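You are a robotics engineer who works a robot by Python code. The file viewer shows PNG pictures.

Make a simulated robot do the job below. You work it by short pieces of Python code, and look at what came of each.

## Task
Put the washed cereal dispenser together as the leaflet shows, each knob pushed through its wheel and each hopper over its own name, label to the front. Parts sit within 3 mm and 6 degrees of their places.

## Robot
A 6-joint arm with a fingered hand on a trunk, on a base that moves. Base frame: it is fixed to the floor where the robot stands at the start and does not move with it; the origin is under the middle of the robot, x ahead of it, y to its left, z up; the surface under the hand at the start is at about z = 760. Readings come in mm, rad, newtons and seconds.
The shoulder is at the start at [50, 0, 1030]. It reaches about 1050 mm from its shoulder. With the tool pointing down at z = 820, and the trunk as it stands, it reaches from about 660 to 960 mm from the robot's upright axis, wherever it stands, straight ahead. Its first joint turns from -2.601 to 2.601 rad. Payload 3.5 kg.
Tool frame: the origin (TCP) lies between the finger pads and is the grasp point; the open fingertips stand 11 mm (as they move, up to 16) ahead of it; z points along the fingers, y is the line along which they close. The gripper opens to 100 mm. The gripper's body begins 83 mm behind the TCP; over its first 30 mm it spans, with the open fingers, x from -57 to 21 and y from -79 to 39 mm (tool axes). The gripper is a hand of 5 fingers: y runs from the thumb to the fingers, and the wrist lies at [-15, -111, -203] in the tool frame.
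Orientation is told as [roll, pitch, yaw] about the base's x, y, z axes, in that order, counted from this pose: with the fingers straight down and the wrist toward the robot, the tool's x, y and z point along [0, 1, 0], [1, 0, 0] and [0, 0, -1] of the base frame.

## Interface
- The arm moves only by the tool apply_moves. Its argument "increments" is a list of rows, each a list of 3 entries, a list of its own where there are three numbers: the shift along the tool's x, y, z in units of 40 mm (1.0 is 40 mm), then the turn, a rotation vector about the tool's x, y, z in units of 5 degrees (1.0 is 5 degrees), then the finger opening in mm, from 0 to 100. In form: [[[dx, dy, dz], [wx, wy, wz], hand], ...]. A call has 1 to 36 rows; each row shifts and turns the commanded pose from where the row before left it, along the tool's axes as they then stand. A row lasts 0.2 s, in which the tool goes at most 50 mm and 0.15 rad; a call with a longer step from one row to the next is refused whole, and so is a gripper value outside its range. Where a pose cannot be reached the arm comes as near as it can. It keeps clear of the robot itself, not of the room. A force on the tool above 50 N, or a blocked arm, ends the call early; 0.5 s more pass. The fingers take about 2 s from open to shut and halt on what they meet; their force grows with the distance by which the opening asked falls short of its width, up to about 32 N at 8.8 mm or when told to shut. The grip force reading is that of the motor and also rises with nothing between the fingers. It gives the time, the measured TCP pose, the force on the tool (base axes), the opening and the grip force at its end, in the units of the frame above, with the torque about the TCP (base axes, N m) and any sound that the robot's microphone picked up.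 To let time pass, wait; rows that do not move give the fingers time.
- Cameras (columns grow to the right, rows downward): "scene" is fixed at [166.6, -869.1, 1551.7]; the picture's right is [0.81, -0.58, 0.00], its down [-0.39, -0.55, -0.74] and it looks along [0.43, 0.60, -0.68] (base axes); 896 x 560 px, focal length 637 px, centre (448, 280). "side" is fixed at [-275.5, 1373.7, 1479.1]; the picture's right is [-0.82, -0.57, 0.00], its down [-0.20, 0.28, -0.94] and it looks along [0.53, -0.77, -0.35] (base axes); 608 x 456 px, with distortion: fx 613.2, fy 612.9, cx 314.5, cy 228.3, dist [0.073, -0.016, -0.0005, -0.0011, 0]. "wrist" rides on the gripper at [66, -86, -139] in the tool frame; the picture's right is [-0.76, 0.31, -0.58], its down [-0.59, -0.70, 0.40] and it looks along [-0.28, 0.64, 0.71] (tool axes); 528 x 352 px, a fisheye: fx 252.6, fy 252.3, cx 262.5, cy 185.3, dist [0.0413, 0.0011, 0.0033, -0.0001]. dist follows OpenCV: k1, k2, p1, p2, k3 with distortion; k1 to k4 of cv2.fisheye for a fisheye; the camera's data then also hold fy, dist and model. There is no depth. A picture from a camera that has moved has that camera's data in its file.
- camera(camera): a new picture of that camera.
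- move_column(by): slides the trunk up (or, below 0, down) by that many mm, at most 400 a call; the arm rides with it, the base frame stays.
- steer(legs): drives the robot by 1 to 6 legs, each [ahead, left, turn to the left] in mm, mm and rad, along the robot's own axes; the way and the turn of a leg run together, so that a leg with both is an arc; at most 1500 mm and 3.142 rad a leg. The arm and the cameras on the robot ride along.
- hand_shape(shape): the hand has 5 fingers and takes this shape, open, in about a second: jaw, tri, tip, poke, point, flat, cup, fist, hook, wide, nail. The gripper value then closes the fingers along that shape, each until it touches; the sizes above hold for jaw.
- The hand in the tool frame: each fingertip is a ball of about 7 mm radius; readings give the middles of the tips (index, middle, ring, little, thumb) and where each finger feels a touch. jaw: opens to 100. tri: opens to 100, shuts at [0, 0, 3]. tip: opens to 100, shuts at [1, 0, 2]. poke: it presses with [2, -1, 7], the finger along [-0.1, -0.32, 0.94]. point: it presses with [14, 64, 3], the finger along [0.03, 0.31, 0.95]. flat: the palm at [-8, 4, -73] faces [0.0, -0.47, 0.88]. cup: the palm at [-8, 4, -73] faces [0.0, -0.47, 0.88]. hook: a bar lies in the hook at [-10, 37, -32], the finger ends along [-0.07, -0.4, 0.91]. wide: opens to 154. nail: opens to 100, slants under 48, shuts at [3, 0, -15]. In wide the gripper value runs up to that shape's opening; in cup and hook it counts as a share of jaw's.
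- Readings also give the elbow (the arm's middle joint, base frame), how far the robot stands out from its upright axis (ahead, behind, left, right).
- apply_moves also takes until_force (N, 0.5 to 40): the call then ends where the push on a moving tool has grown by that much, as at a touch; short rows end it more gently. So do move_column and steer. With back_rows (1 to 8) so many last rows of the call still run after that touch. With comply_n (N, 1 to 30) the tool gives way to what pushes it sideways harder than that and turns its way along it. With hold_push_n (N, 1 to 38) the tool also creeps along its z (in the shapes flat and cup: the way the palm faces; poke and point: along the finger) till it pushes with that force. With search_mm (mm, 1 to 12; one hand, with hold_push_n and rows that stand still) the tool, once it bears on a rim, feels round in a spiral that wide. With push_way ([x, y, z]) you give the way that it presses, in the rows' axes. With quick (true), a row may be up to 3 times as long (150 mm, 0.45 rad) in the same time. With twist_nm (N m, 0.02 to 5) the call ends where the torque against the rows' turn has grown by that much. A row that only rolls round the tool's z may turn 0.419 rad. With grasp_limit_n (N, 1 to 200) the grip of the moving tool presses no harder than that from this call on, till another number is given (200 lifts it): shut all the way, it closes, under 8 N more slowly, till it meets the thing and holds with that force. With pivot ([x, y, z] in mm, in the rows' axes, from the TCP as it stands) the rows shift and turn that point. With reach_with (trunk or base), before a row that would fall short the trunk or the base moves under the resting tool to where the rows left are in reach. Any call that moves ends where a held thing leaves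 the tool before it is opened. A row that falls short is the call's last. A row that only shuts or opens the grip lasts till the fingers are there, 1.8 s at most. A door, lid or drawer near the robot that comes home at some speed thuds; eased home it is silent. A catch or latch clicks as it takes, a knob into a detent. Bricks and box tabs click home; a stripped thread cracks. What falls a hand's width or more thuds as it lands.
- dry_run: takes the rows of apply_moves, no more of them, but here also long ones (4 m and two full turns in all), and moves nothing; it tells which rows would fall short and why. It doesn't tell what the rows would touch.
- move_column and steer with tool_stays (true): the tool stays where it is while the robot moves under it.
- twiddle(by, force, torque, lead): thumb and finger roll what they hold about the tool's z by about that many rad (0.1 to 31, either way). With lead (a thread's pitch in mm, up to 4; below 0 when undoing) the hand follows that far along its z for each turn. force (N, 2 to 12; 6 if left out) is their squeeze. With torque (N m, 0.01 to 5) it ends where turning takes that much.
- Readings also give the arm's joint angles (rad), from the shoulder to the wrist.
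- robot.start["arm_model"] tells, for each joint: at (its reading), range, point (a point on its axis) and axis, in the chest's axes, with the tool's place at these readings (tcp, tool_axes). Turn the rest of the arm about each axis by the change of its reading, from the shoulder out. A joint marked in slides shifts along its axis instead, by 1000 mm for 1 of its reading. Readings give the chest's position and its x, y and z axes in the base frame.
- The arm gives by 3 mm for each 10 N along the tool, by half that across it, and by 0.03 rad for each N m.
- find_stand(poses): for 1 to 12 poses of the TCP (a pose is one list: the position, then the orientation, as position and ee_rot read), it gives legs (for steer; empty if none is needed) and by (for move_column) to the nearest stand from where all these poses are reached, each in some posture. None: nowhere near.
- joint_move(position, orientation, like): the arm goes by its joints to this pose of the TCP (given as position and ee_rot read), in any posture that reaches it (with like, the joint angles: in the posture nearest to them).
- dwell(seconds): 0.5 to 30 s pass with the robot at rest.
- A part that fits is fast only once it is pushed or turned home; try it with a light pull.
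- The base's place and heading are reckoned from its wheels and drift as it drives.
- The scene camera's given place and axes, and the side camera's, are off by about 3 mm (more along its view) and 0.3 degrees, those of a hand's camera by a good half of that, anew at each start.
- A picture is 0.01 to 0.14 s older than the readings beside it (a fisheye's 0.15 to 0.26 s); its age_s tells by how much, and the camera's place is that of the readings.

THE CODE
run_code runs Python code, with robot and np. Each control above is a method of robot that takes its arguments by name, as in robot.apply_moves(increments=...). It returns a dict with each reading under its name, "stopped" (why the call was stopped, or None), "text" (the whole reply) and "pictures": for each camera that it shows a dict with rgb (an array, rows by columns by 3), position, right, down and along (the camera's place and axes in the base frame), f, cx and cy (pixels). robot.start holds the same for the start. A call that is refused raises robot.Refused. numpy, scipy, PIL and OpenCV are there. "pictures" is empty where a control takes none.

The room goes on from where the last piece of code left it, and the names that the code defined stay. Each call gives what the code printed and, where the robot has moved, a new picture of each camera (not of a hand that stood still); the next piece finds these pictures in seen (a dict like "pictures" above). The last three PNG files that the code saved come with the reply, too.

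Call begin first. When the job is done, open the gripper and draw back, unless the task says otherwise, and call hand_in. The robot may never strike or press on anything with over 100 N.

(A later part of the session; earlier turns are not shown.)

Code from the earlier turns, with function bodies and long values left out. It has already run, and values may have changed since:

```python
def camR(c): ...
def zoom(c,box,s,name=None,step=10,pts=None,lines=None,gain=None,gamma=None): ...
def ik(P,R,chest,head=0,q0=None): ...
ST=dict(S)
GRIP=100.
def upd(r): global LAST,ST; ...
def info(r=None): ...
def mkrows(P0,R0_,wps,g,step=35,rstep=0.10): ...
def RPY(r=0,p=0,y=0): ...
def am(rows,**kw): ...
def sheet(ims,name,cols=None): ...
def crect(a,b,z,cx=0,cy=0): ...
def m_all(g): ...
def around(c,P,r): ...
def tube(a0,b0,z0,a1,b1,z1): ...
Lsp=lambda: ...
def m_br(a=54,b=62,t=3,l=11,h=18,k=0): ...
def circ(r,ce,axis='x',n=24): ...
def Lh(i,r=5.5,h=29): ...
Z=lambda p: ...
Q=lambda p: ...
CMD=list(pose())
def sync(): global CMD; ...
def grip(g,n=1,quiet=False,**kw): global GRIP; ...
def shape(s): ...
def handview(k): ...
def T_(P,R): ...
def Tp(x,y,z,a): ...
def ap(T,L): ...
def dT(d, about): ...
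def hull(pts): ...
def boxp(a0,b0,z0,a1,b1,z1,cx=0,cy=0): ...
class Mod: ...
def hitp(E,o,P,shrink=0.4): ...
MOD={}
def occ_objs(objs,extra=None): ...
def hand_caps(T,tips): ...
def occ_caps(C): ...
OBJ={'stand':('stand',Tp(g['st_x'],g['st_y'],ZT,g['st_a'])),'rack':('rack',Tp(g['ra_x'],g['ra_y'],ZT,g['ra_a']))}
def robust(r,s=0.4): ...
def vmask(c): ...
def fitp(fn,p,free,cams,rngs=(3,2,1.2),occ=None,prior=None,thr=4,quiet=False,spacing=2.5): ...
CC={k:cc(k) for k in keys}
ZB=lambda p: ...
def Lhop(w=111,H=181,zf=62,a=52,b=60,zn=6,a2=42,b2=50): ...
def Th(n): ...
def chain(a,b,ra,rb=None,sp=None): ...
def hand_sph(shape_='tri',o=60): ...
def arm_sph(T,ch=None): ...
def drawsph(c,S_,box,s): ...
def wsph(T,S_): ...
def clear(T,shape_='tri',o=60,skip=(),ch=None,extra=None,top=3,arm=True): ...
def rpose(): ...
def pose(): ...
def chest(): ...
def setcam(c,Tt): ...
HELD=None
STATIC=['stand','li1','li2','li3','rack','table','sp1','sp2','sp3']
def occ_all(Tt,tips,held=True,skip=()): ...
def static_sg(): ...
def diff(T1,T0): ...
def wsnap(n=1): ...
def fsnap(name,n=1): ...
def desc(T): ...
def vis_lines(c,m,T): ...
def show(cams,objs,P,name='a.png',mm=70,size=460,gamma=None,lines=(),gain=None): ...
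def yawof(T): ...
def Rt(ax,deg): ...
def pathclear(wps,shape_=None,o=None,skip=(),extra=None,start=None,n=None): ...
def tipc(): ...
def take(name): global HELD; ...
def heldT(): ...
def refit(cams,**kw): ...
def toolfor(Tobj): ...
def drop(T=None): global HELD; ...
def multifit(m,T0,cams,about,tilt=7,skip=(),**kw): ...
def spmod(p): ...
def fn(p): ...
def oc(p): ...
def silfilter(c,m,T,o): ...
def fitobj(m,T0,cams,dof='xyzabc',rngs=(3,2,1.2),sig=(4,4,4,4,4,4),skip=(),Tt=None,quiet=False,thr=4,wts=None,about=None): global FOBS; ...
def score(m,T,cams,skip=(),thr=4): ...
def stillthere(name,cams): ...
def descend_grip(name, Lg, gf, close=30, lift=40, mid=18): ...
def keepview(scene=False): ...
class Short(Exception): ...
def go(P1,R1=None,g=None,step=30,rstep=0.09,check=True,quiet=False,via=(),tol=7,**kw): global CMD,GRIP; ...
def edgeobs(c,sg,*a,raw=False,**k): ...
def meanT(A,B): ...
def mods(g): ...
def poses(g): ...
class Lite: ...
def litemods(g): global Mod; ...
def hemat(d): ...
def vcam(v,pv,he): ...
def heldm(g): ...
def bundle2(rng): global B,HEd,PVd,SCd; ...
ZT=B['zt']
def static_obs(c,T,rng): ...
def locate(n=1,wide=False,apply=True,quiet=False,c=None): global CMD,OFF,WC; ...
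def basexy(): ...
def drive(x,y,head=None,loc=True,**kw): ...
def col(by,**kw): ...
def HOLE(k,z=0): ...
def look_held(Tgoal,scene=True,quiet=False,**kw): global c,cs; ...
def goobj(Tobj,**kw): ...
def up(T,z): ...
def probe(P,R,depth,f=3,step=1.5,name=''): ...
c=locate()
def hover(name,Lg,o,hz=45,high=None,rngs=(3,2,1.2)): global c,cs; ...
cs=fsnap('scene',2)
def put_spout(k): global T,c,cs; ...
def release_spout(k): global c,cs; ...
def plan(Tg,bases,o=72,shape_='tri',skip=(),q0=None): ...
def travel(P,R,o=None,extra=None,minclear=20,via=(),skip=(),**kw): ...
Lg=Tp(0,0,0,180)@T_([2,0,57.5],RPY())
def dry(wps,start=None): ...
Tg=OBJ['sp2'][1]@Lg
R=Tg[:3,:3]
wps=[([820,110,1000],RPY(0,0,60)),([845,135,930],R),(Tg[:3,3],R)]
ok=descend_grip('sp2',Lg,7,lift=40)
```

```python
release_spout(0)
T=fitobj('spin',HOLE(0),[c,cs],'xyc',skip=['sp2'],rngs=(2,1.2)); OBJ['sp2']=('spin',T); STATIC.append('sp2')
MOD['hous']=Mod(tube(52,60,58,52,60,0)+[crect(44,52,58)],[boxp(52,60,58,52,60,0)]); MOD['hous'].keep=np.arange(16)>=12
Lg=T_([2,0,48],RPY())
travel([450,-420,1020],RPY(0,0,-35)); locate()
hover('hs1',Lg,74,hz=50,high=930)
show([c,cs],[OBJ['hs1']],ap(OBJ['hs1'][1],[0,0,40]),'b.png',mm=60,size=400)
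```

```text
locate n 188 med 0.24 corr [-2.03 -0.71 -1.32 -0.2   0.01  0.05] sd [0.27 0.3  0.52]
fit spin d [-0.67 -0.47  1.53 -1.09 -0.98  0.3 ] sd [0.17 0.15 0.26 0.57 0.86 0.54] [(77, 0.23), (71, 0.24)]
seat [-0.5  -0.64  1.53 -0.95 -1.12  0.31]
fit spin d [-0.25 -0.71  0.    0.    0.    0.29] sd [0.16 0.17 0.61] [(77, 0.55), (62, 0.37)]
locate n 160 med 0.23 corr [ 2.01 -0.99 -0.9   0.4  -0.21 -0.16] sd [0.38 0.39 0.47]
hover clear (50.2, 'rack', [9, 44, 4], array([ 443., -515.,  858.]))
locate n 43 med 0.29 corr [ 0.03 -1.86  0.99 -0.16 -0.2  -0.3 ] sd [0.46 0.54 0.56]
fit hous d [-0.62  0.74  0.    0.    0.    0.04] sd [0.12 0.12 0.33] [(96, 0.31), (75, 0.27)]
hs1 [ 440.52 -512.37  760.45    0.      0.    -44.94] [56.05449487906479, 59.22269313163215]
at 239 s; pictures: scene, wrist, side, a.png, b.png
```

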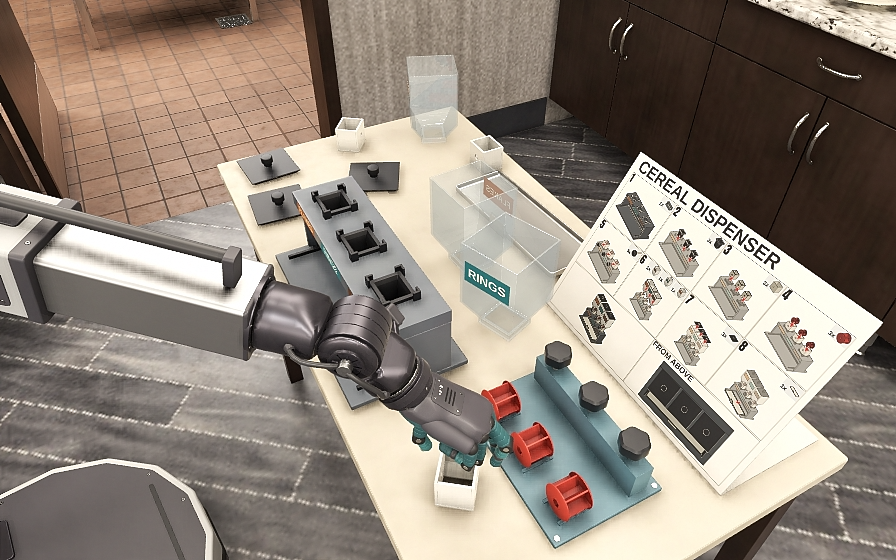

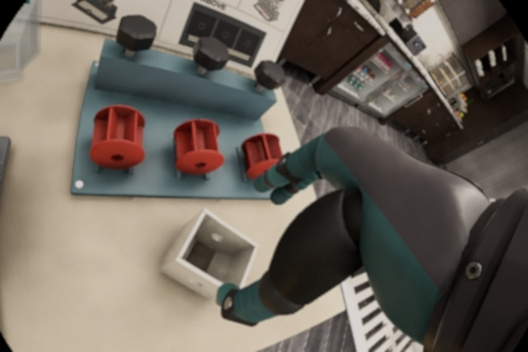

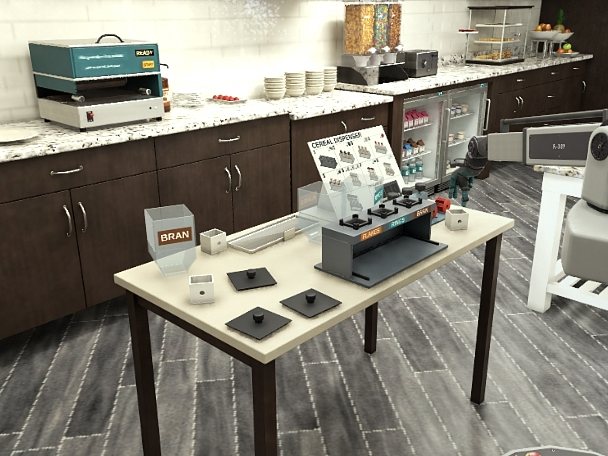

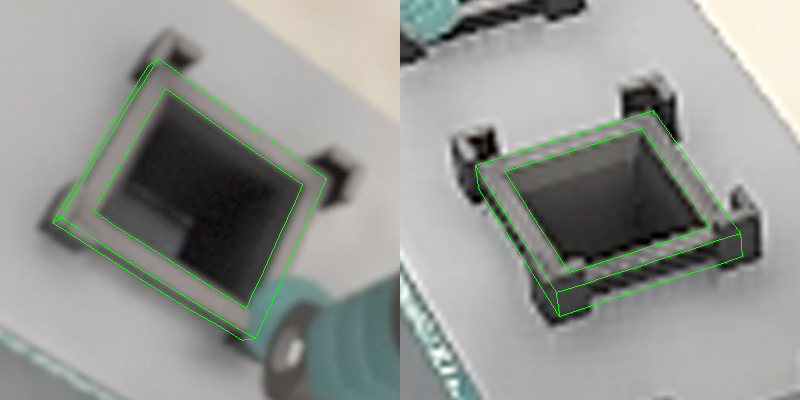

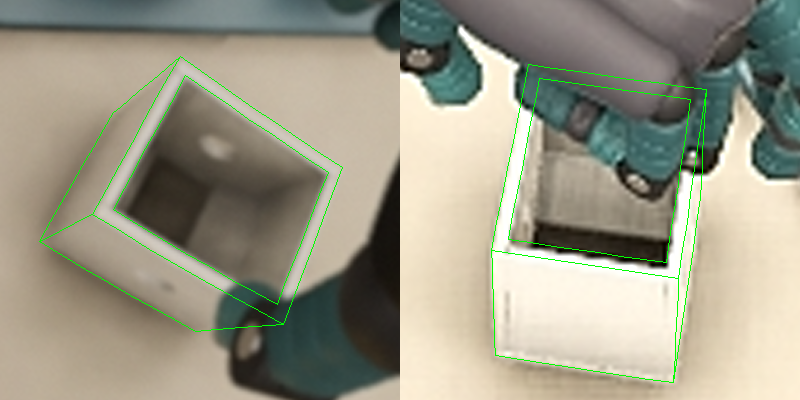

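```python
CC['rk1']=c
ok=descend_grip('hs1',Lg,8,lift=60,mid=26)
if ok:
    ex=np.array([[0,0,22,42.]])
    travel([440,-520,1000],CMD[1],extra=ex,o=50)
    M=camR(CC['sc0']); Ps=CC['sc0']['position']+440*M[2]-20*M[1]
    Rs=np.array([-M[0],M[2],M[1]]).T
    print(ik(Ps,Rs,*chest()),dry([(Ps,Rs)]))
    Rs2=np.array([M[2],M[0],M[1]]).T@Rt('z',-45); print(ik(Ps,Rs2,*chest()),dry([(Ps,Rs2)]))
    Rs3=np.array([M[2],M[0],M[1]]).T@Rt('z',45); print(ik(Ps,Rs3,*chest()),dry([(Ps,Rs3)]))
```

```text
clear (32.2, 'rack', [9, 53, -24], array([ 442., -514.,  808.]))
locate n 39 med 0.18 corr [-0.58  0.76  0.39  0.01 -0.17  0.27] sd [0.45 0.5  0.53]
fit hous d [-0.27 -1.09  0.    0.    0.   -0.41] sd [0.12 0.12 0.3 ] [(75, 0.21), (70, 0.33)]
score 109.4684676412914
stop None | p [441.9, -514.6, 808.2] rpy [ -0.4   0.2 -45.2] | F [-0.6, -0.3, 0.4] T [-0.01, -0.01, 0.01] | open 74.1 gf 0.1 | q [0.763, 1.276, 0.0, 0.199, -0.044, -0.635, 0.056] | t 241.6
    err [ 0.03 -0.39 -0.25 -0.12  0.45  0.13]
locate n 30 med 0.21 corr [-1.51  0.37 -0.45 -0.17  0.33  0.15] sd [0.47 0.49 0.58]
stop None | p [443.3, -513.7, 808.7] rpy [  0.1   0.2 -45.7] | F [0.0, 0.0, 0.8] T [-0.01, 0.0, 0.01] | open 43.1 gf 8.1 | q [0.763, 1.278, 0.0, 0.201, -0.042, -0.637, 0.068] | t 243.8
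    touch: [[9.3, 23.3, 3.6], [-7.3, 23.4, 4.5], -, -, [0.4, -29.0, 2.6]]
   tips [[9.1, 27.6, 4.3], [-7.3, 27.8, 5.5], [-24.0, -18.5, -48.9], [-31.0, -17.7, -59.6], [-0.4, -35.3, 3.4]]
stop None | p [442.1, -513.8, 868.7] rpy [  0.1   0.3 -45.7] | F [-1.1, -0.2, 0.0] T [-0.01, -0.02, -0.02] | open 43.1 gf 8.4 | q [0.761, 1.363, 0.0, 0.185, -0.037, -0.723, 0.063] | t 246.1
    touch: [[8.4, 23.8, 3.9], [-9.1, 23.6, 4.4], -, -, [-0.6, -28.6, 2.9]]
    err [ 0.04  0.73  0.25  0.33  0.16 -0.38]
(array([ 0.83,  1.93,  0.  ,  0.35, -0.1 , -1.92, -1.8 ]), False) would fall short: row 7, 8, 9, 10 (row 7: the arm would meet the robot's body; short by 30.0 mm and 0.175 rad; no clear posture reaches the last pose from here; it does with the base 200.0 mm ahead and 0.0 to the left; it does with the tool turned by [-0.227, -0.314, 0.349] rad about the base axes; with reach_with the robot looks for a place from which the rows are in reach)
(array([ 0.83,  1.96,  0.  ,  0.26, -0.14, -1.47, -1.17]), True) every row is in reach
(array([ 0.66,  1.83,  0.  ,  0.2 , -1.12, -1.21,  0.62]), True) every row is in reach
at 248 s; pictures: scene, wrist, side
```

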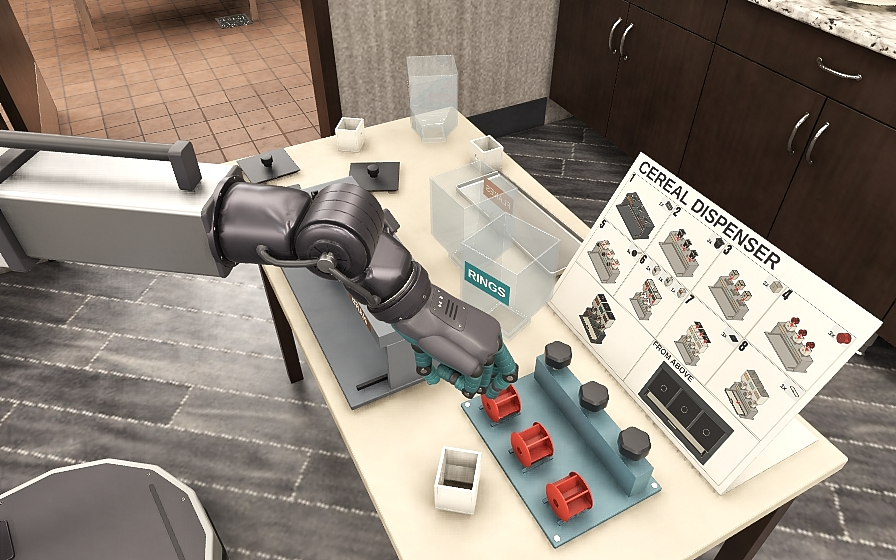

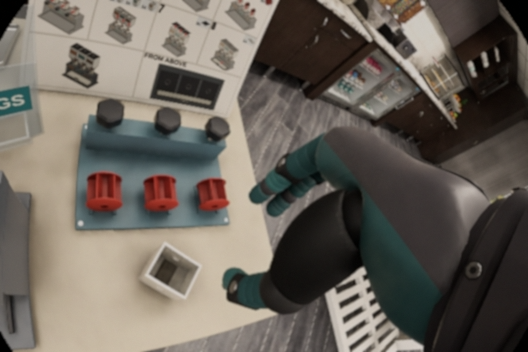

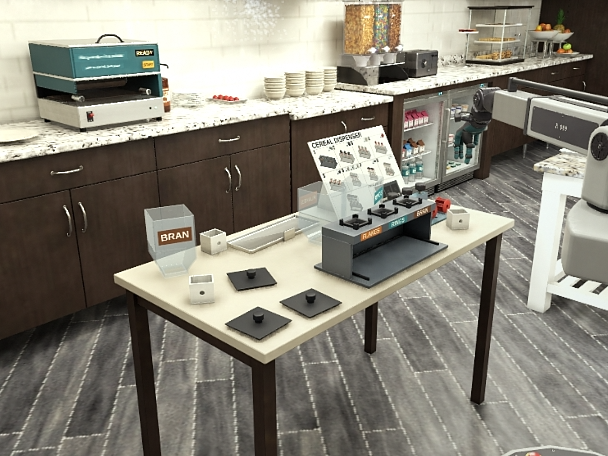

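```python
print(ST['text'])
def travel(P,R,o=None,extra=None,minclear=20,via=(),skip=(),**kw):
    assert not(HELD and o is not None),'never change the grip while holding'
    oo=ST['opening'] if HELD else o
    w=pathclear(list(via)+[(P,R)],o=oo,extra=extra,skip=skip)
    if w[0]<minclear: raise Short(f'clearance {w}')
    kw.setdefault('tol',14); return go(P,R,g=o,quiet=True,via=via,**kw)
HELD=None; c=locate(); cs=fsnap('scene',2)
T=fitobj('hous',Tp(440,-516,ZT,-45),[c,cs],'xyc',rngs=(6,4,2,1.2)); OBJ['hs1']=('hous',T); print(desc(T))
show([c,cs],[OBJ['hs1']],ap(T,[0,0,40]),mm=60,size=400)
```

```text
time: 247.7
position: [440.1, -519.0, 999.3]
ee_rot: [0.002, 0.004, -0.798]
wrist_force: [-0.2, 1.0, -0.5]
wrist_torque: [0.0, 0.02, -0.01]
opening: 52.5
gripper_force: 0.1
shape: tri
fingertips: [[7.9, 32.2, 4.0], [-8.8, 31.4, 3.9], [-23.5, -17.4, -42.4], [-33.2, -17.3, -50.5], [-0.3, -33.2, 3.2]]
joint angles: [0.77, 1.562, 0.0, 0.173, -0.024, -0.922, 0.042]
elbow: [282.8, -382.1, 1203.2]
joints allow a turn about the tool's z of: [2.094, -1.92]
trunk travel left (down, up): [-704.0, 6.0]
robot x, y, heading: [-168.9, -4.3, 0.007]
stands out: [650.0, 329.0, 310.0, 583.0]
chest position: [-168.7, 0.7, 1208.7]
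chest axes: [[1.0, 0.0066, 0.0008], [-0.0066, 1.0, 0.0004], [-0.0008, -0.0004, 1.0]]
locate n 84 med 0.21 corr [ 0.16  0.12 -1.01  0.28  0.12 -0.28] sd [0.63 0.69 0.55]
fit hous d [-2.22 -1.86  0.    0.    0.   -0.8 ] sd [0.12 0.13 0.31] [(106, 0.36), (135, 0.21)]
[ 437.78 -517.86  760.45    0.      0.    -45.8 ]
at 248 s; pictures: a.png
```

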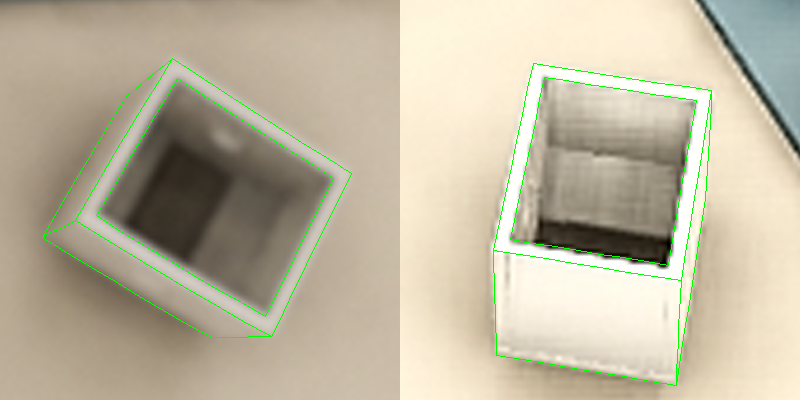

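```python
_go=go
def go(P1,R1=None,g=None,**kw):
    assert not(HELD and g is not None),'grip change while holding'
    r=_go(P1,R1,g,**kw)
    if 'sound' in r['text'].lower() or 'heard' in r['text'].lower(): print('SOUND',[l for l in r['text'].split('\n') if 'sound' in l.lower() or 'heard' in l.lower()])
    if HELD and 'touch' not in r: raise Short('nothing felt in the hand\n'+r['text'])
    return r
hover('hs1',Lg,74,hz=50)
ok=descend_grip('hs1',Lg,8,lift=60,mid=26)
if ok:
    travel([440,-520,1000],CMD[1],extra=ex)
    ims=[]
    for Rs in(Rs2,Rs3):
        travel(Ps,Rs,extra=ex,rstep=0.07); cs=fsnap('scene',2); c=setcam(wsnap(),T_(*CMD))
        T=fitobj('hous',heldT(),[cs],rngs=(8,5,3,1.5),sig=(4,4,4,2,2,3)); CC[f'hs_show{len(ims)}']=(cs,T)
        ims.append(zoom(cs,around(cs,ap(T,[0,0,29]),75),4.5,step=0,lines=vis_lines(cs,'hous',T),gamma=1.5))
    sheet(ims,'a.png')
```

```text
hover clear (52.6, 'rack', [8, 45, 4], array([ 439., -519.,  858.]))
locate n 41 med 0.16 corr [ 1.53 -1.47  0.55 -0.01 -0.25  0.11] sd [0.45 0.55 0.55]
fit hous d [ 0.25  0.69  0.    0.    0.   -0.02] sd [0.11 0.12 0.3 ] [(97, 0.18), (84, 0.13)]
hs1 [ 438.04 -517.17  760.45    0.      0.    -45.82] [65.97259606702691, 67.99700782525754]
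clear (34.3, 'rack', [9, 53, -24], array([ 439., -519.,  808.]))
locate n 39 med 0.16 corr [ 0.18 -0.02  0.8  -0.31 -0.12  0.1 ] sd [0.42 0.51 0.53]
fit hous d [-0.31  0.    0.    0.    0.    0.09] sd [0.12 0.13 0.32] [(73, 0.3), (69, 0.2)]
score 101.60306182991596
stop None | p [438.1, -518.4, 807.0] rpy [ -0.2   0.2 -45.7] | F [0.1, 0.1, -0.1] T [-0.04, 0.01, 0.0] | open 72.6 gf 0.1 | q [0.77, 1.274, 0.0, 0.199, -0.04, -0.634, 0.058] | t 252.7
    err [-1.47 -0.51 -1.45  0.    0.32  0.05]
locate n 32 med 0.13 corr [-1.27 -0.45 -0.96 -0.04  0.23  0.01] sd [0.42 0.49 0.53]
stop None | p [439.7, -515.9, 809.2] rpy [  0.3   0.3 -45.7] | F [1.2, -0.3, 0.7] T [0.0, 0.05, 0.0] | open 46.3 gf 7.8 | q [0.77, 1.278, 0.0, 0.201, -0.028, -0.637, 0.052] | t 255.0
    touch: [[9.0, 23.9, 4.7], [-8.0, 22.9, 3.6], -, -, [1.0, -27.8, 2.3]]
   tips [[8.8, 28.9, 4.4], [-7.8, 28.2, 3.5], [-23.2, -18.8, -49.0], [-30.7, -17.9, -57.3], [0.8, -34.1, 3.1]]
stop None | p [438.7, -518.5, 869.2] rpy [  0.3   0.3 -45.7] | F [0.6, -1.5, -0.6] T [-0.03, 0.03, 0.01] | open 45.8 gf 7.6 | q [0.771, 1.365, 0.0, 0.185, -0.023, -0.724, 0.045] | t 257.5
    touch: [[9.3, 24.9, 4.1], [-9.0, 22.8, 4.7], -, -, [-0.1, -28.7, 2.6]]
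    err [-0.65 -0.66  0.75  0.49 -0.01 -0.02]
fit hous d [-0.98 -2.48  4.48  0.67 -1.04 -0.55] sd [0.43 0.53 0.63 0.68 0.81 1.08] [(101, 0.25)]
fit hous d [-2.27 -1.76  5.76 -0.29 -1.63  0.39] sd [0.37 0.59 0.64 0.66 0.97 1.23] [(89, 0.26)]
at 268 s; pictures: scene, wrist, side, a.png
```

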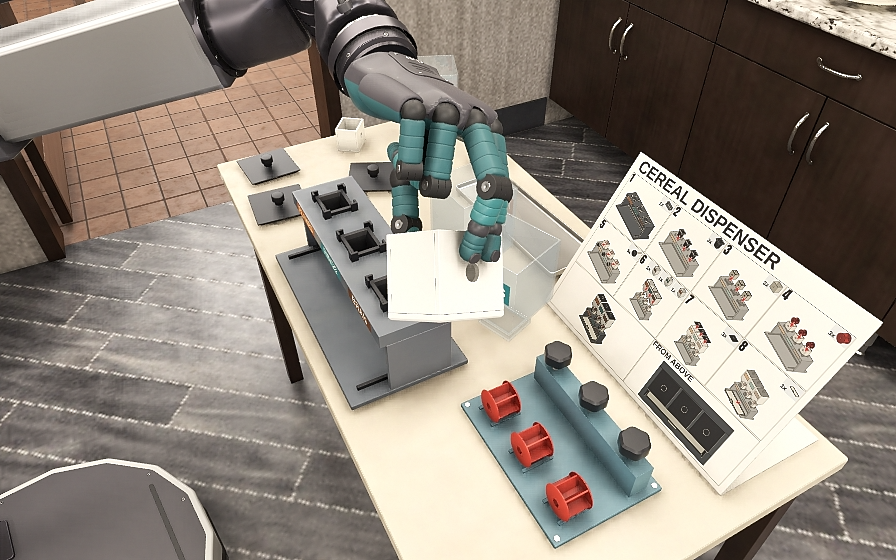

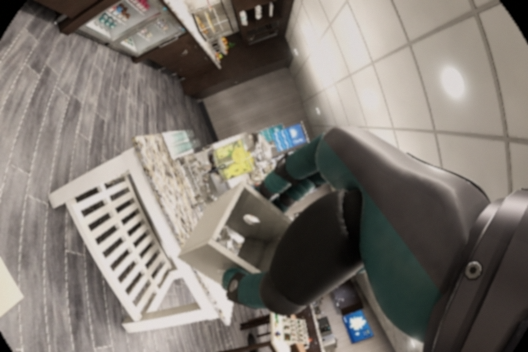

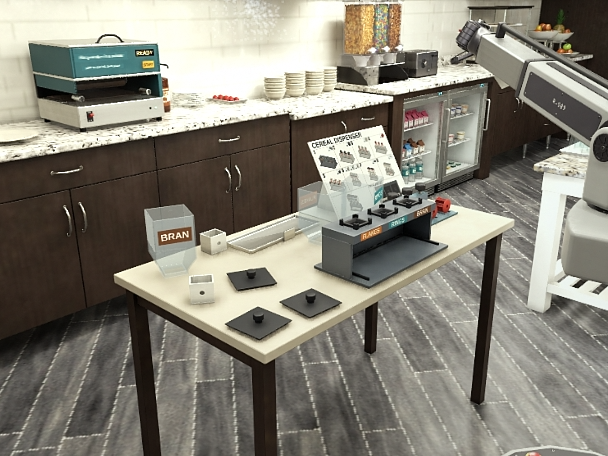

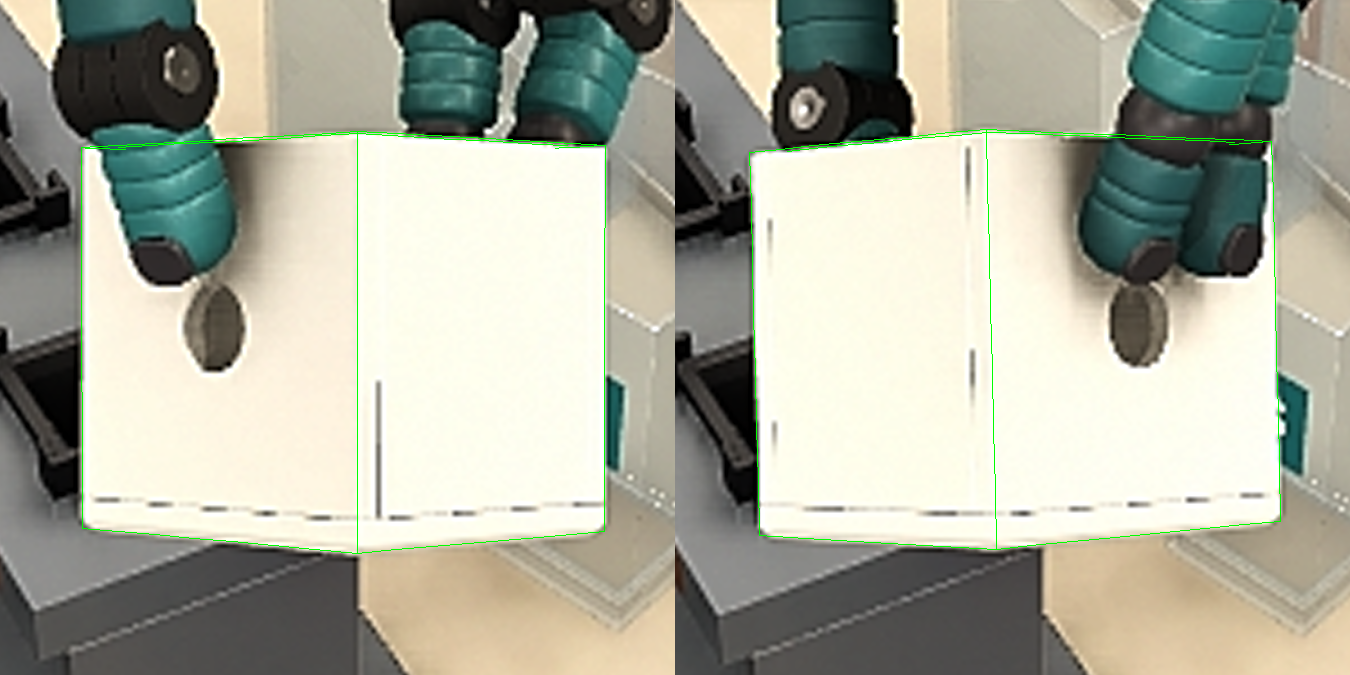

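```python
MOD['hous'].lines+= [circ(6.4,[s*26,0,30.9]) for s in()]
travel([480,-340,1130],RPY(-10,0,-15),extra=ex,rstep=0.07)
def align(Tg,z,pt=(0,0,0),tolxy=0.5,tolr=0.6,n=4,sig=(.6,)*6,scene=True,f=3):
    for i in range(n):
        r=goobj(up(Tg,z),step=6,until_force=f,quiet=True); T=look_held(Tg,sig=sig,quiet=True,scene=scene)
        E=np.linalg.inv(Tg)@T; e=ap(E,pt)-pt
        if r['stopped'] or (np.abs(e[:2]).max()<tolxy and np.abs(desc(E)[3:]).max()<tolr): break
    return T
def put_hous(k):
    global T,Tg
    Tg=HOLE(k,8)
    goobj(up(Tg,70),quiet=True,tol=14); look_held(Tg,rngs=(5,3,2,1.2))
    goobj(up(Tg,28),step=12,quiet=True); look_held(Tg,sig=(1.5,)*6)
    T=align(Tg,16)
    show([c,cs],[('hous',T)],ap(T,[0,0,25]),mm=65,size=500)
put_hous(-1)
```

```text
locate n 163 med 0.27 corr [-0.75 -1.25  1.77 -0.26 -0.1  -0.37] sd [0.3  0.46 0.56]
fit hous d [-0.36 -0.53  1.77  0.08 -1.01 -1.17] sd [0.16 0.12 0.27 0.21 0.27 0.28] [(74, 0.16), (90, 0.28)]
   held vs goal [-0.11 -1.98 73.54 -0.   -1.12 -1.55]
locate n 217 med 0.24 corr [-0.62  2.02  0.56  0.39  0.12  0.31] sd [0.25 0.27 0.38]
fit hous d [ 0.33 -0.24 -0.98  0.3  -0.01 -0.48] sd [0.16 0.12 0.26 0.23 0.28 0.31] [(73, 0.26), (86, 0.45)]
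   held vs goal [-0.68  2.19 27.59  0.66  0.2  -0.16]
   held vs goal [ 1.2   0.02 15.84  0.01 -0.14 -0.  ]
   held vs goal [-0.05 -0.77 15.45 -0.21  0.05  0.19]
   held vs goal [-0.91 -0.31 15.95  0.1   0.06 -0.12]
   held vs goal [-0.73  0.61 16.34  0.22  0.01  0.02]
at 278 s; pictures: scene, wrist, side, a.png
```

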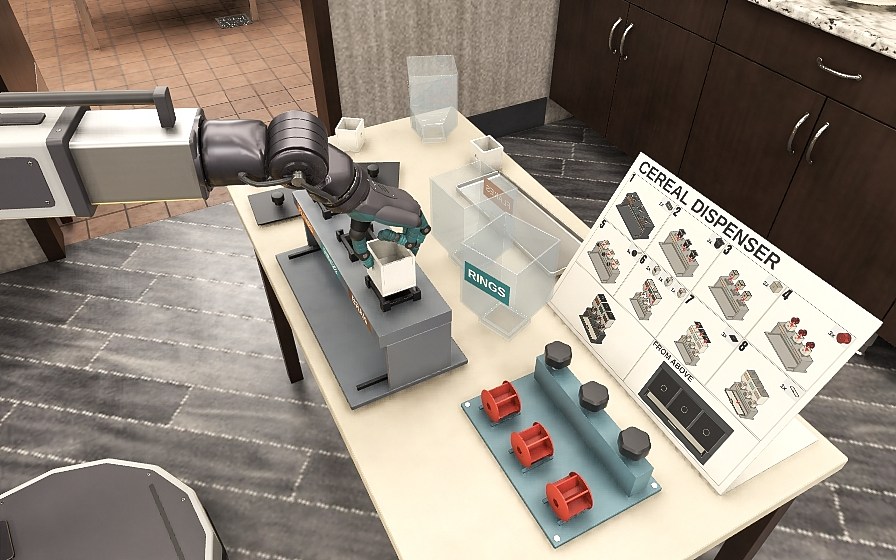

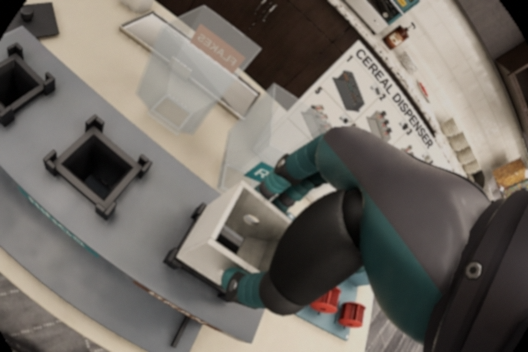

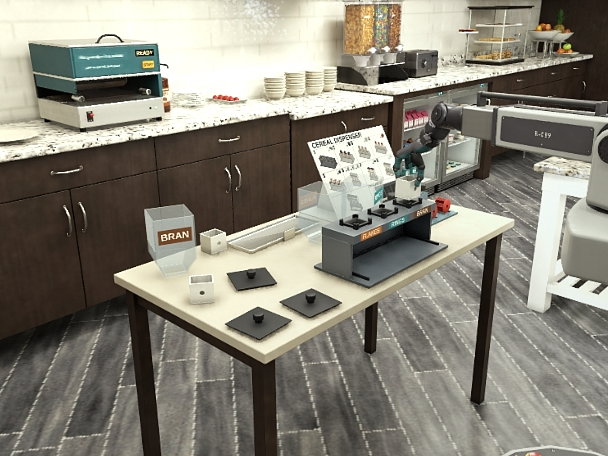

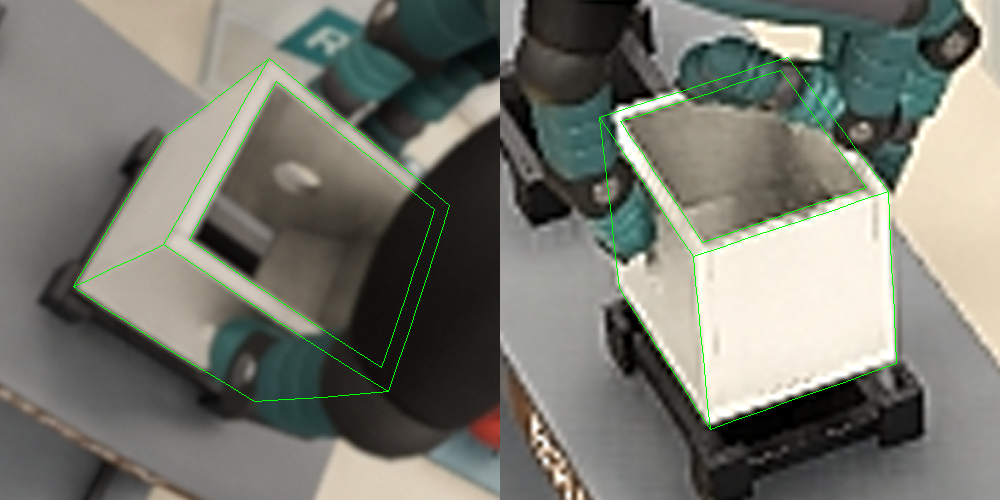

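```python
r=goobj(up(Tg,-3),step=2,until_force=4); T=look_held(Tg,sig=(.6,)*6)
show([c,cs],[('hous',T)],ap(T,[0,0,25]),mm=65,size=400)
```

```text
stop stopped in row 7: the force on the tool changed by as much as was asked; the commanded pose now lies on the row's line, as far along as the tool got | p [507.1, -259.5, 964.4] rpy [-0.6  1.  -6.5] | F [-0.9, -0.8, 0.5] T [-0.03, 0.07, -0.02] | open 45.4 gf 7.9 | q [0.473, 1.503, 0.0, 0.101, 0.248, -0.916, -0.449] | t 280.2
    touch: [[8.2, 23.5, 4.9], [-8.2, 23.6, 4.1], -, -, [-0.5, -28.9, 2.8]]
    err [-0.31 -0.35 11.69  0.11 -0.06 -0.13]
locate n 181 med 0.27 corr [ 1.02  0.44 -0.53  0.14  0.03  0.07] sd [0.27 0.26 0.4 ]
fit hous d [-0.05 -0.42  0.25 -0.05  0.18  0.03] sd [0.15 0.12 0.25 0.21 0.26 0.29] [(68, 0.2), (78, 0.19)]
   held vs goal [ 0.58 -0.08  8.4   0.18  0.18 -0.03]
at 280 s; pictures: scene, wrist, side, a.png
```

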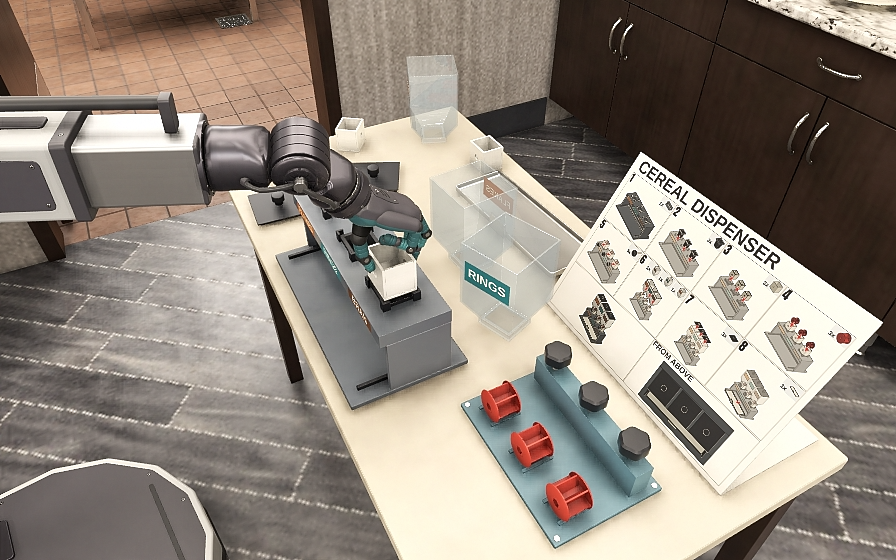

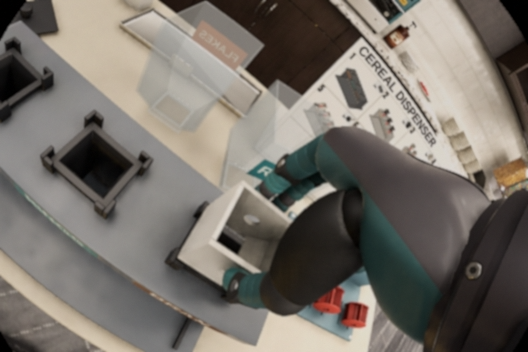

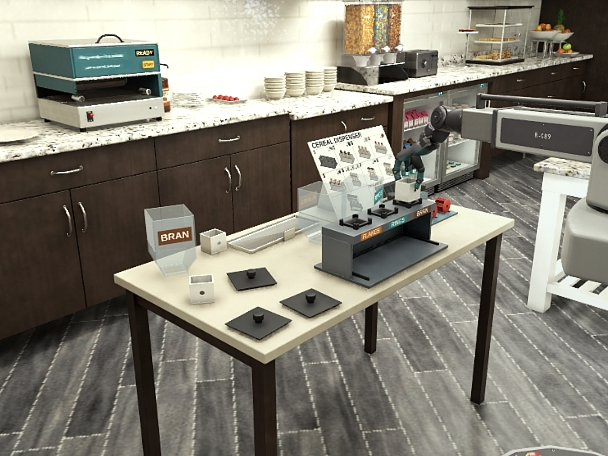

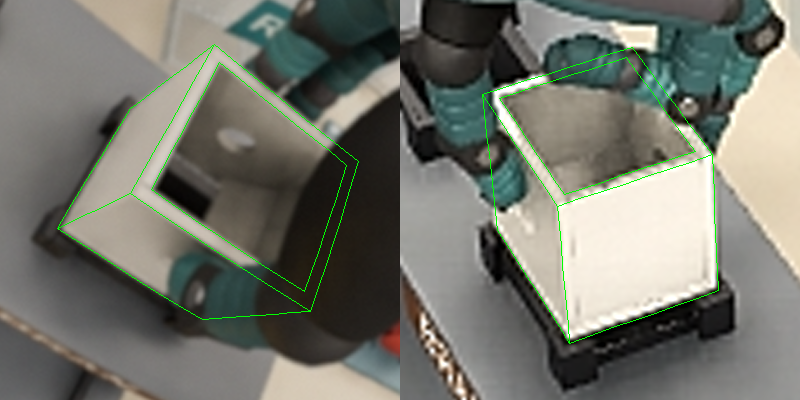

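```python
def still(n=6,**kw): return am([[[0,0,0],[0,0,0],float(GRIP)]]*n,**kw)
def wrench(n=4,t=0.5):
    F=[];Tq=[]
    for i in range(n):
        r=upd(robot.dwell(seconds=t)); F.append(r['wrist_force']); Tq.append(r['wrist_torque'])
    return np.mean(F,0),np.mean(Tq,0)
F0,Q0=wrench(); print(F0,Q0)
r=still(6,hold_push_n=5); sync(); info(r)
F1,Q1=wrench(); Rs_=OBJ['stand'][1][:3,:3]; F=Rs_.T@F1; Q=Rs_.T@Q1*1000; print('F',F,'Q',Q)
dz=-48; print('contact x',(dz*F[0]-Q[1])/F[2],'y',(Q[0]+dz*F[1])/F[2])
T=look_held(Tg,sig=(1,)*6)
```

```text
[-0.88 -0.9   0.43] [-0.    0.01 -0.01]
stop None | p [507.5, -258.2, 957.6] rpy [-0.7  1.  -6.4] | F [-0.2, 0.2, -0.6] T [0.0, 0.01, 0.05] | open 45.4 gf 7.6 | q [0.473, 1.491, 0.0, 0.101, 0.251, -0.902, -0.454] | t 283.9
    touch: [[9.9, 24.1, 4.6], [-8.1, 23.4, 3.6], -, -, [0.9, -29.7, 3.9]]
F [ 0.36 -0.2  -0.3 ] Q [ -0.05 -17.68   0.  ]
contact x -1.8801215228527346 y -32.23901412804359
locate n 182 med 0.29 corr [-0.42 -0.19 -0.32  0.12 -0.04 -0.04] sd [0.26 0.26 0.42]
fit hous d [-0.13 -0.16 -0.36 -1.89 -0.03  0.2 ] sd [0.18 0.13 0.27 0.24 0.3  0.31] [(65, 0.21), (73, 0.26)]
   held vs goal [-0.2  -0.81  1.48 -1.75 -0.18  0.2 ]
at 286 s; pictures: scene, wrist, side
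```

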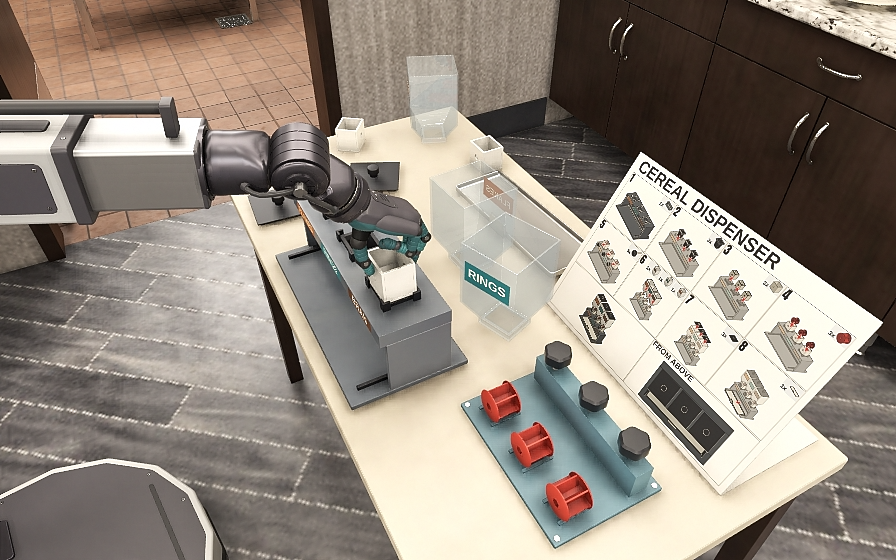

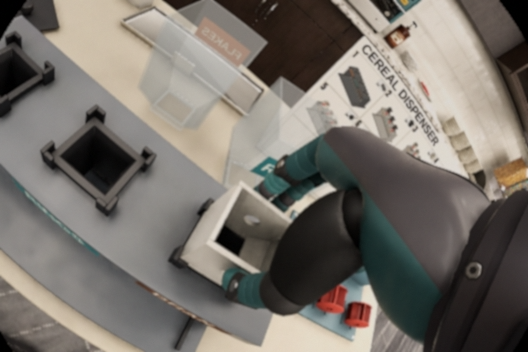

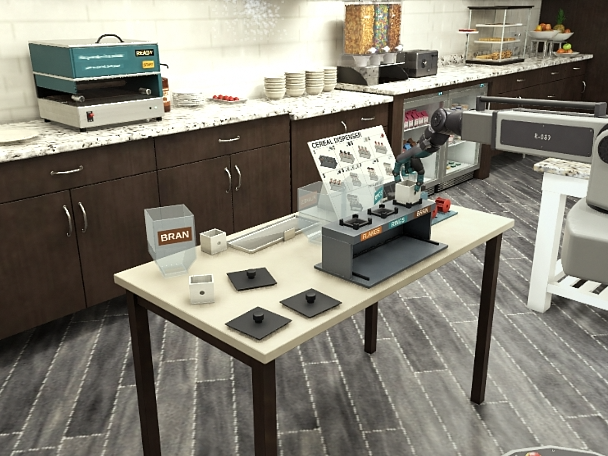

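```python
go(CMD[0]+Rs_@[0,-0.8,0],quiet=True)
r=still(10,hold_push_n=5); sync(); info(r); T=look_held(Tg,sig=(1,)*6)
def release_hous(k):
    global c,cs,T
    name=HELD[0]; Tg=HOLE(k,8); grip(70,n=2,quiet=True); drop(Tg)
    go(CMD[0]+[0,0,65],step=12,quiet=True); c=locate(); cs=fsnap('scene',2)
    T=fitobj('hous',Tg,[c,cs],'xyzabc',rngs=(2,1.5,1.2),skip=[name]); print('seat',desc(np.linalg.inv(Tg)@T))
    show([c,cs],[('hous',Tg)],ap(T,[0,0,25]),mm=60,size=450)
release_hous(-1)
```

```text
stop None | p [507.9, -259.3, 956.3] rpy [-0.6  0.9 -6.4] | F [-0.8, 0.0, 4.1] T [0.03, -0.01, 0.01] | open 44.1 gf 8.2 | q [0.475, 1.487, 0.0, 0.101, 0.255, -0.901, -0.459] | t 288.5
    touch: [[8.8, 23.1, 3.2], [-8.6, 23.2, 2.8], -, -, [1.1, -29.3, 2.5]]
locate n 179 med 0.28 corr [-0.36 -0.22 -0.91  0.11  0.03  0.01] sd [0.27 0.25 0.38]
fit hous d [ 0.14  0.2   0.63  1.06 -0.15  0.  ] sd [0.17 0.13 0.26 0.22 0.29 0.31] [(66, 0.17), (71, 0.24)]
   held vs goal [ 0.64 -0.79  0.2  -0.64 -0.23  0.26]
locate n 231 med 0.27 corr [-0.11  0.84 -1.84 -0.14  0.12  0.05] sd [0.29 0.33 0.48]
fit hous d [ 0.27 -1.21  1.94 -0.34 -0.34 -0.26] sd [0.14 0.11 0.2  0.29 0.35 0.33] [(103, 0.33), (123, 0.35)]
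seat [ 0.68 -1.34  1.94 -0.29 -0.39 -0.26]
at 292 s; pictures: scene, wrist, side, a.png
```

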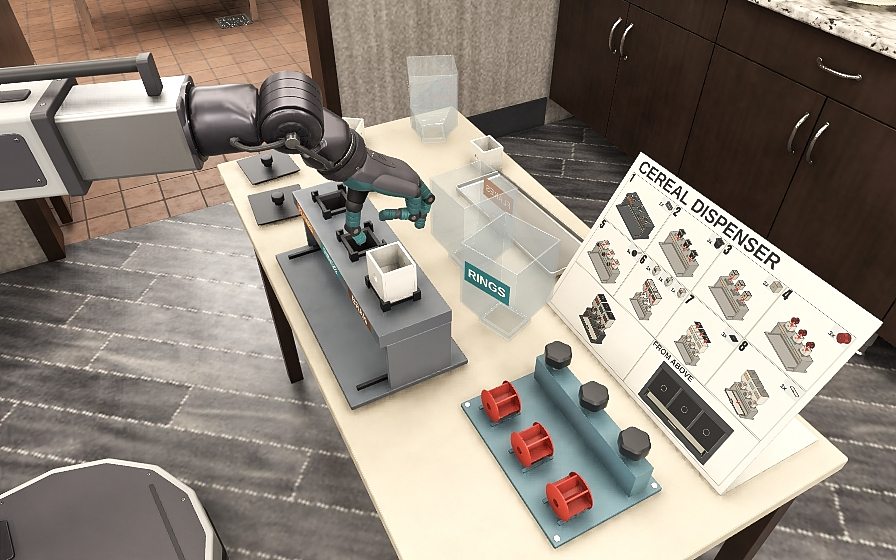

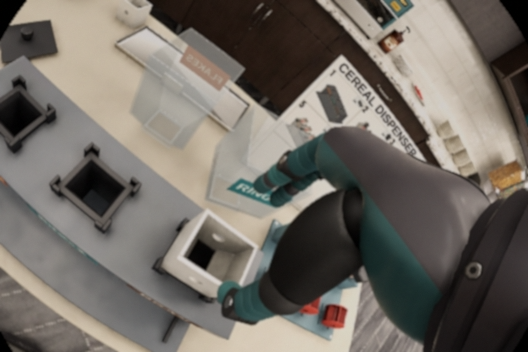

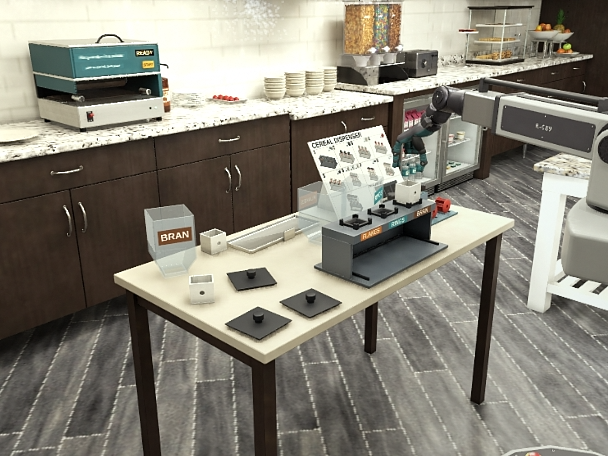

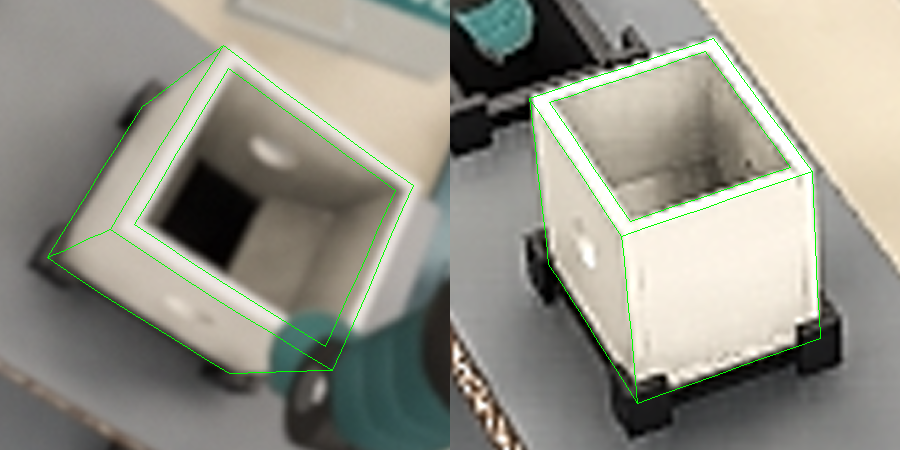

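```python
_wsnap=wsnap
def wsnap(n=1):
    upd(robot.dwell(seconds=0.5)); return _wsnap(n)
c=locate(); cs=fsnap('scene'); T=fitobj('hous',HOLE(-1,8),[c,cs],'xyzabc',rngs=(2,1.5,1.2),skip=['hs1']); print('seat',desc(np.linalg.inv(HOLE(-1,8))@T))
OBJ['hs1']=('hous',HOLE(-1,8)@Tp(0.4,-0.7,0,0))
travel([540,-50,1060],RPY(0,0,-10)); travel([600,150,1060],RPY(0,0,-25))
drive(-40,140)
hover('hs2',Lg,74,hz=50,high=1000)
ok=descend_grip('hs2',Lg,8,lift=60,mid=26)
```

```text
locate n 223 med 0.22 corr [ 0.21 -0.45  0.5   0.13  0.   -0.04] sd [0.28 0.33 0.43]
fit hous d [ 0.32 -0.74  1.35 -0.37 -0.29 -0.28] sd [0.13 0.11 0.2  0.27 0.34 0.3 ] [(102, 0.2), (123, 0.21)]
seat [ 0.63 -0.9   1.35 -0.33 -0.34 -0.28]
stop None | p [731.1, 288.7, 1059.5] rpy [ -0.1  -0.1 -25.1] | F [-0.1, 0.2, -0.8] T [-0.04, 0.01, -0.02] | open 69.7 gf 0.0 | q [-0.281, 1.655, 0.0, 0.162, -0.449, -1.178, 0.796] | t 299.6
   base [-41.89 140.27   0.31]
locate n 129 med 0.18 corr [-0.42  4.26 -0.41  0.    0.06 -0.09] sd [0.8  0.85 0.56]
   OFF [-1.23  4.46  0.    0.    0.   -0.05] base [-42.21 146.5    0.23]
hover clear (68.3, 'hopb', [9, 49, -10], array([768., 366., 858.]))
locate n 12 med 0.21 corr [-0.8   0.01  1.47  0.17  0.12  0.03] sd [0.95 1.01 0.61]
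fit hous d [-0.44 -1.75  0.    0.    0.   -0.07] sd [0.15 0.16 0.42] [(79, 0.24), (75, 0.32)]
hs2 [766.41 365.65 760.45   0.     0.   -44.72] [49.02848176295486, 54.2788344675805]
clear (37.0, 'table', [8, 45, 4], array([768., 364., 808.]))
locate n 8 med 0.15 corr [ 0.77 -1.04 -0.82  0.16  0.09 -0.26] sd [1.04 1.15 0.62]
fit hous d [-0.3  -0.36  0.    0.    0.    0.15] sd [0.14 0.14 0.4 ] [(69, 0.2), (74, 0.31)]
score 101.8992989953966
stop None | p [771.1, 359.4, 811.0] rpy [  0.2  -0.4 -44.5] | F [0.3, -0.2, -0.1] T [-0.03, 0.01, 0.02] | open 74.5 gf 0.1 | q [-0.4, 1.307, 0.0, 0.274, -0.67, -1.124, 1.422] | t 307.8
    err [ 1.91 -0.48  2.55 -0.12 -0.45 -0.02]
locate n 7 med 0.21 corr [ 1.33 -0.32  1.53 -0.11 -0.25  0.05] sd [1.08 1.2  0.62]
stop None | p [768.7, 359.5, 807.7] rpy [  0.1   0.1 -44.6] | F [0.1, 0.1, 1.8] T [0.0, 0.0, 0.02] | open 46.3 gf 7.4 | q [-0.4, 1.306, 0.0, 0.274, -0.661, -1.126, 1.419] | t 310.4
    touch: [[9.3, 23.1, 4.1], [-7.9, 23.0, 4.9], -, -, [0.1, -29.2, 3.5]]
   tips [[8.8, 27.9, 4.7], [-8.1, 27.7, 4.3], [-22.4, -19.3, -48.8], [-31.0, -18.0, -58.2], [0.4, -33.4, 2.9]]
stop None | p [768.5, 360.6, 869.2] rpy [  0.1   0.1 -44.6] | F [-0.5, -0.2, -0.2] T [-0.01, -0.02, 0.01] | open 45.5 gf 8.2 | q [-0.398, 1.384, 0.0, 0.26, -0.641, -1.187, 1.367] | t 312.9
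    touch: [[9.3, 22.3, 3.7], [-9.0, 22.7, 3.4], -, -, [0.8, -28.9, 2.5]]
    err [-0.95  0.77  0.75  0.08  0.   -0.14]
at 313 s; pictures: scene, wrist, side
```

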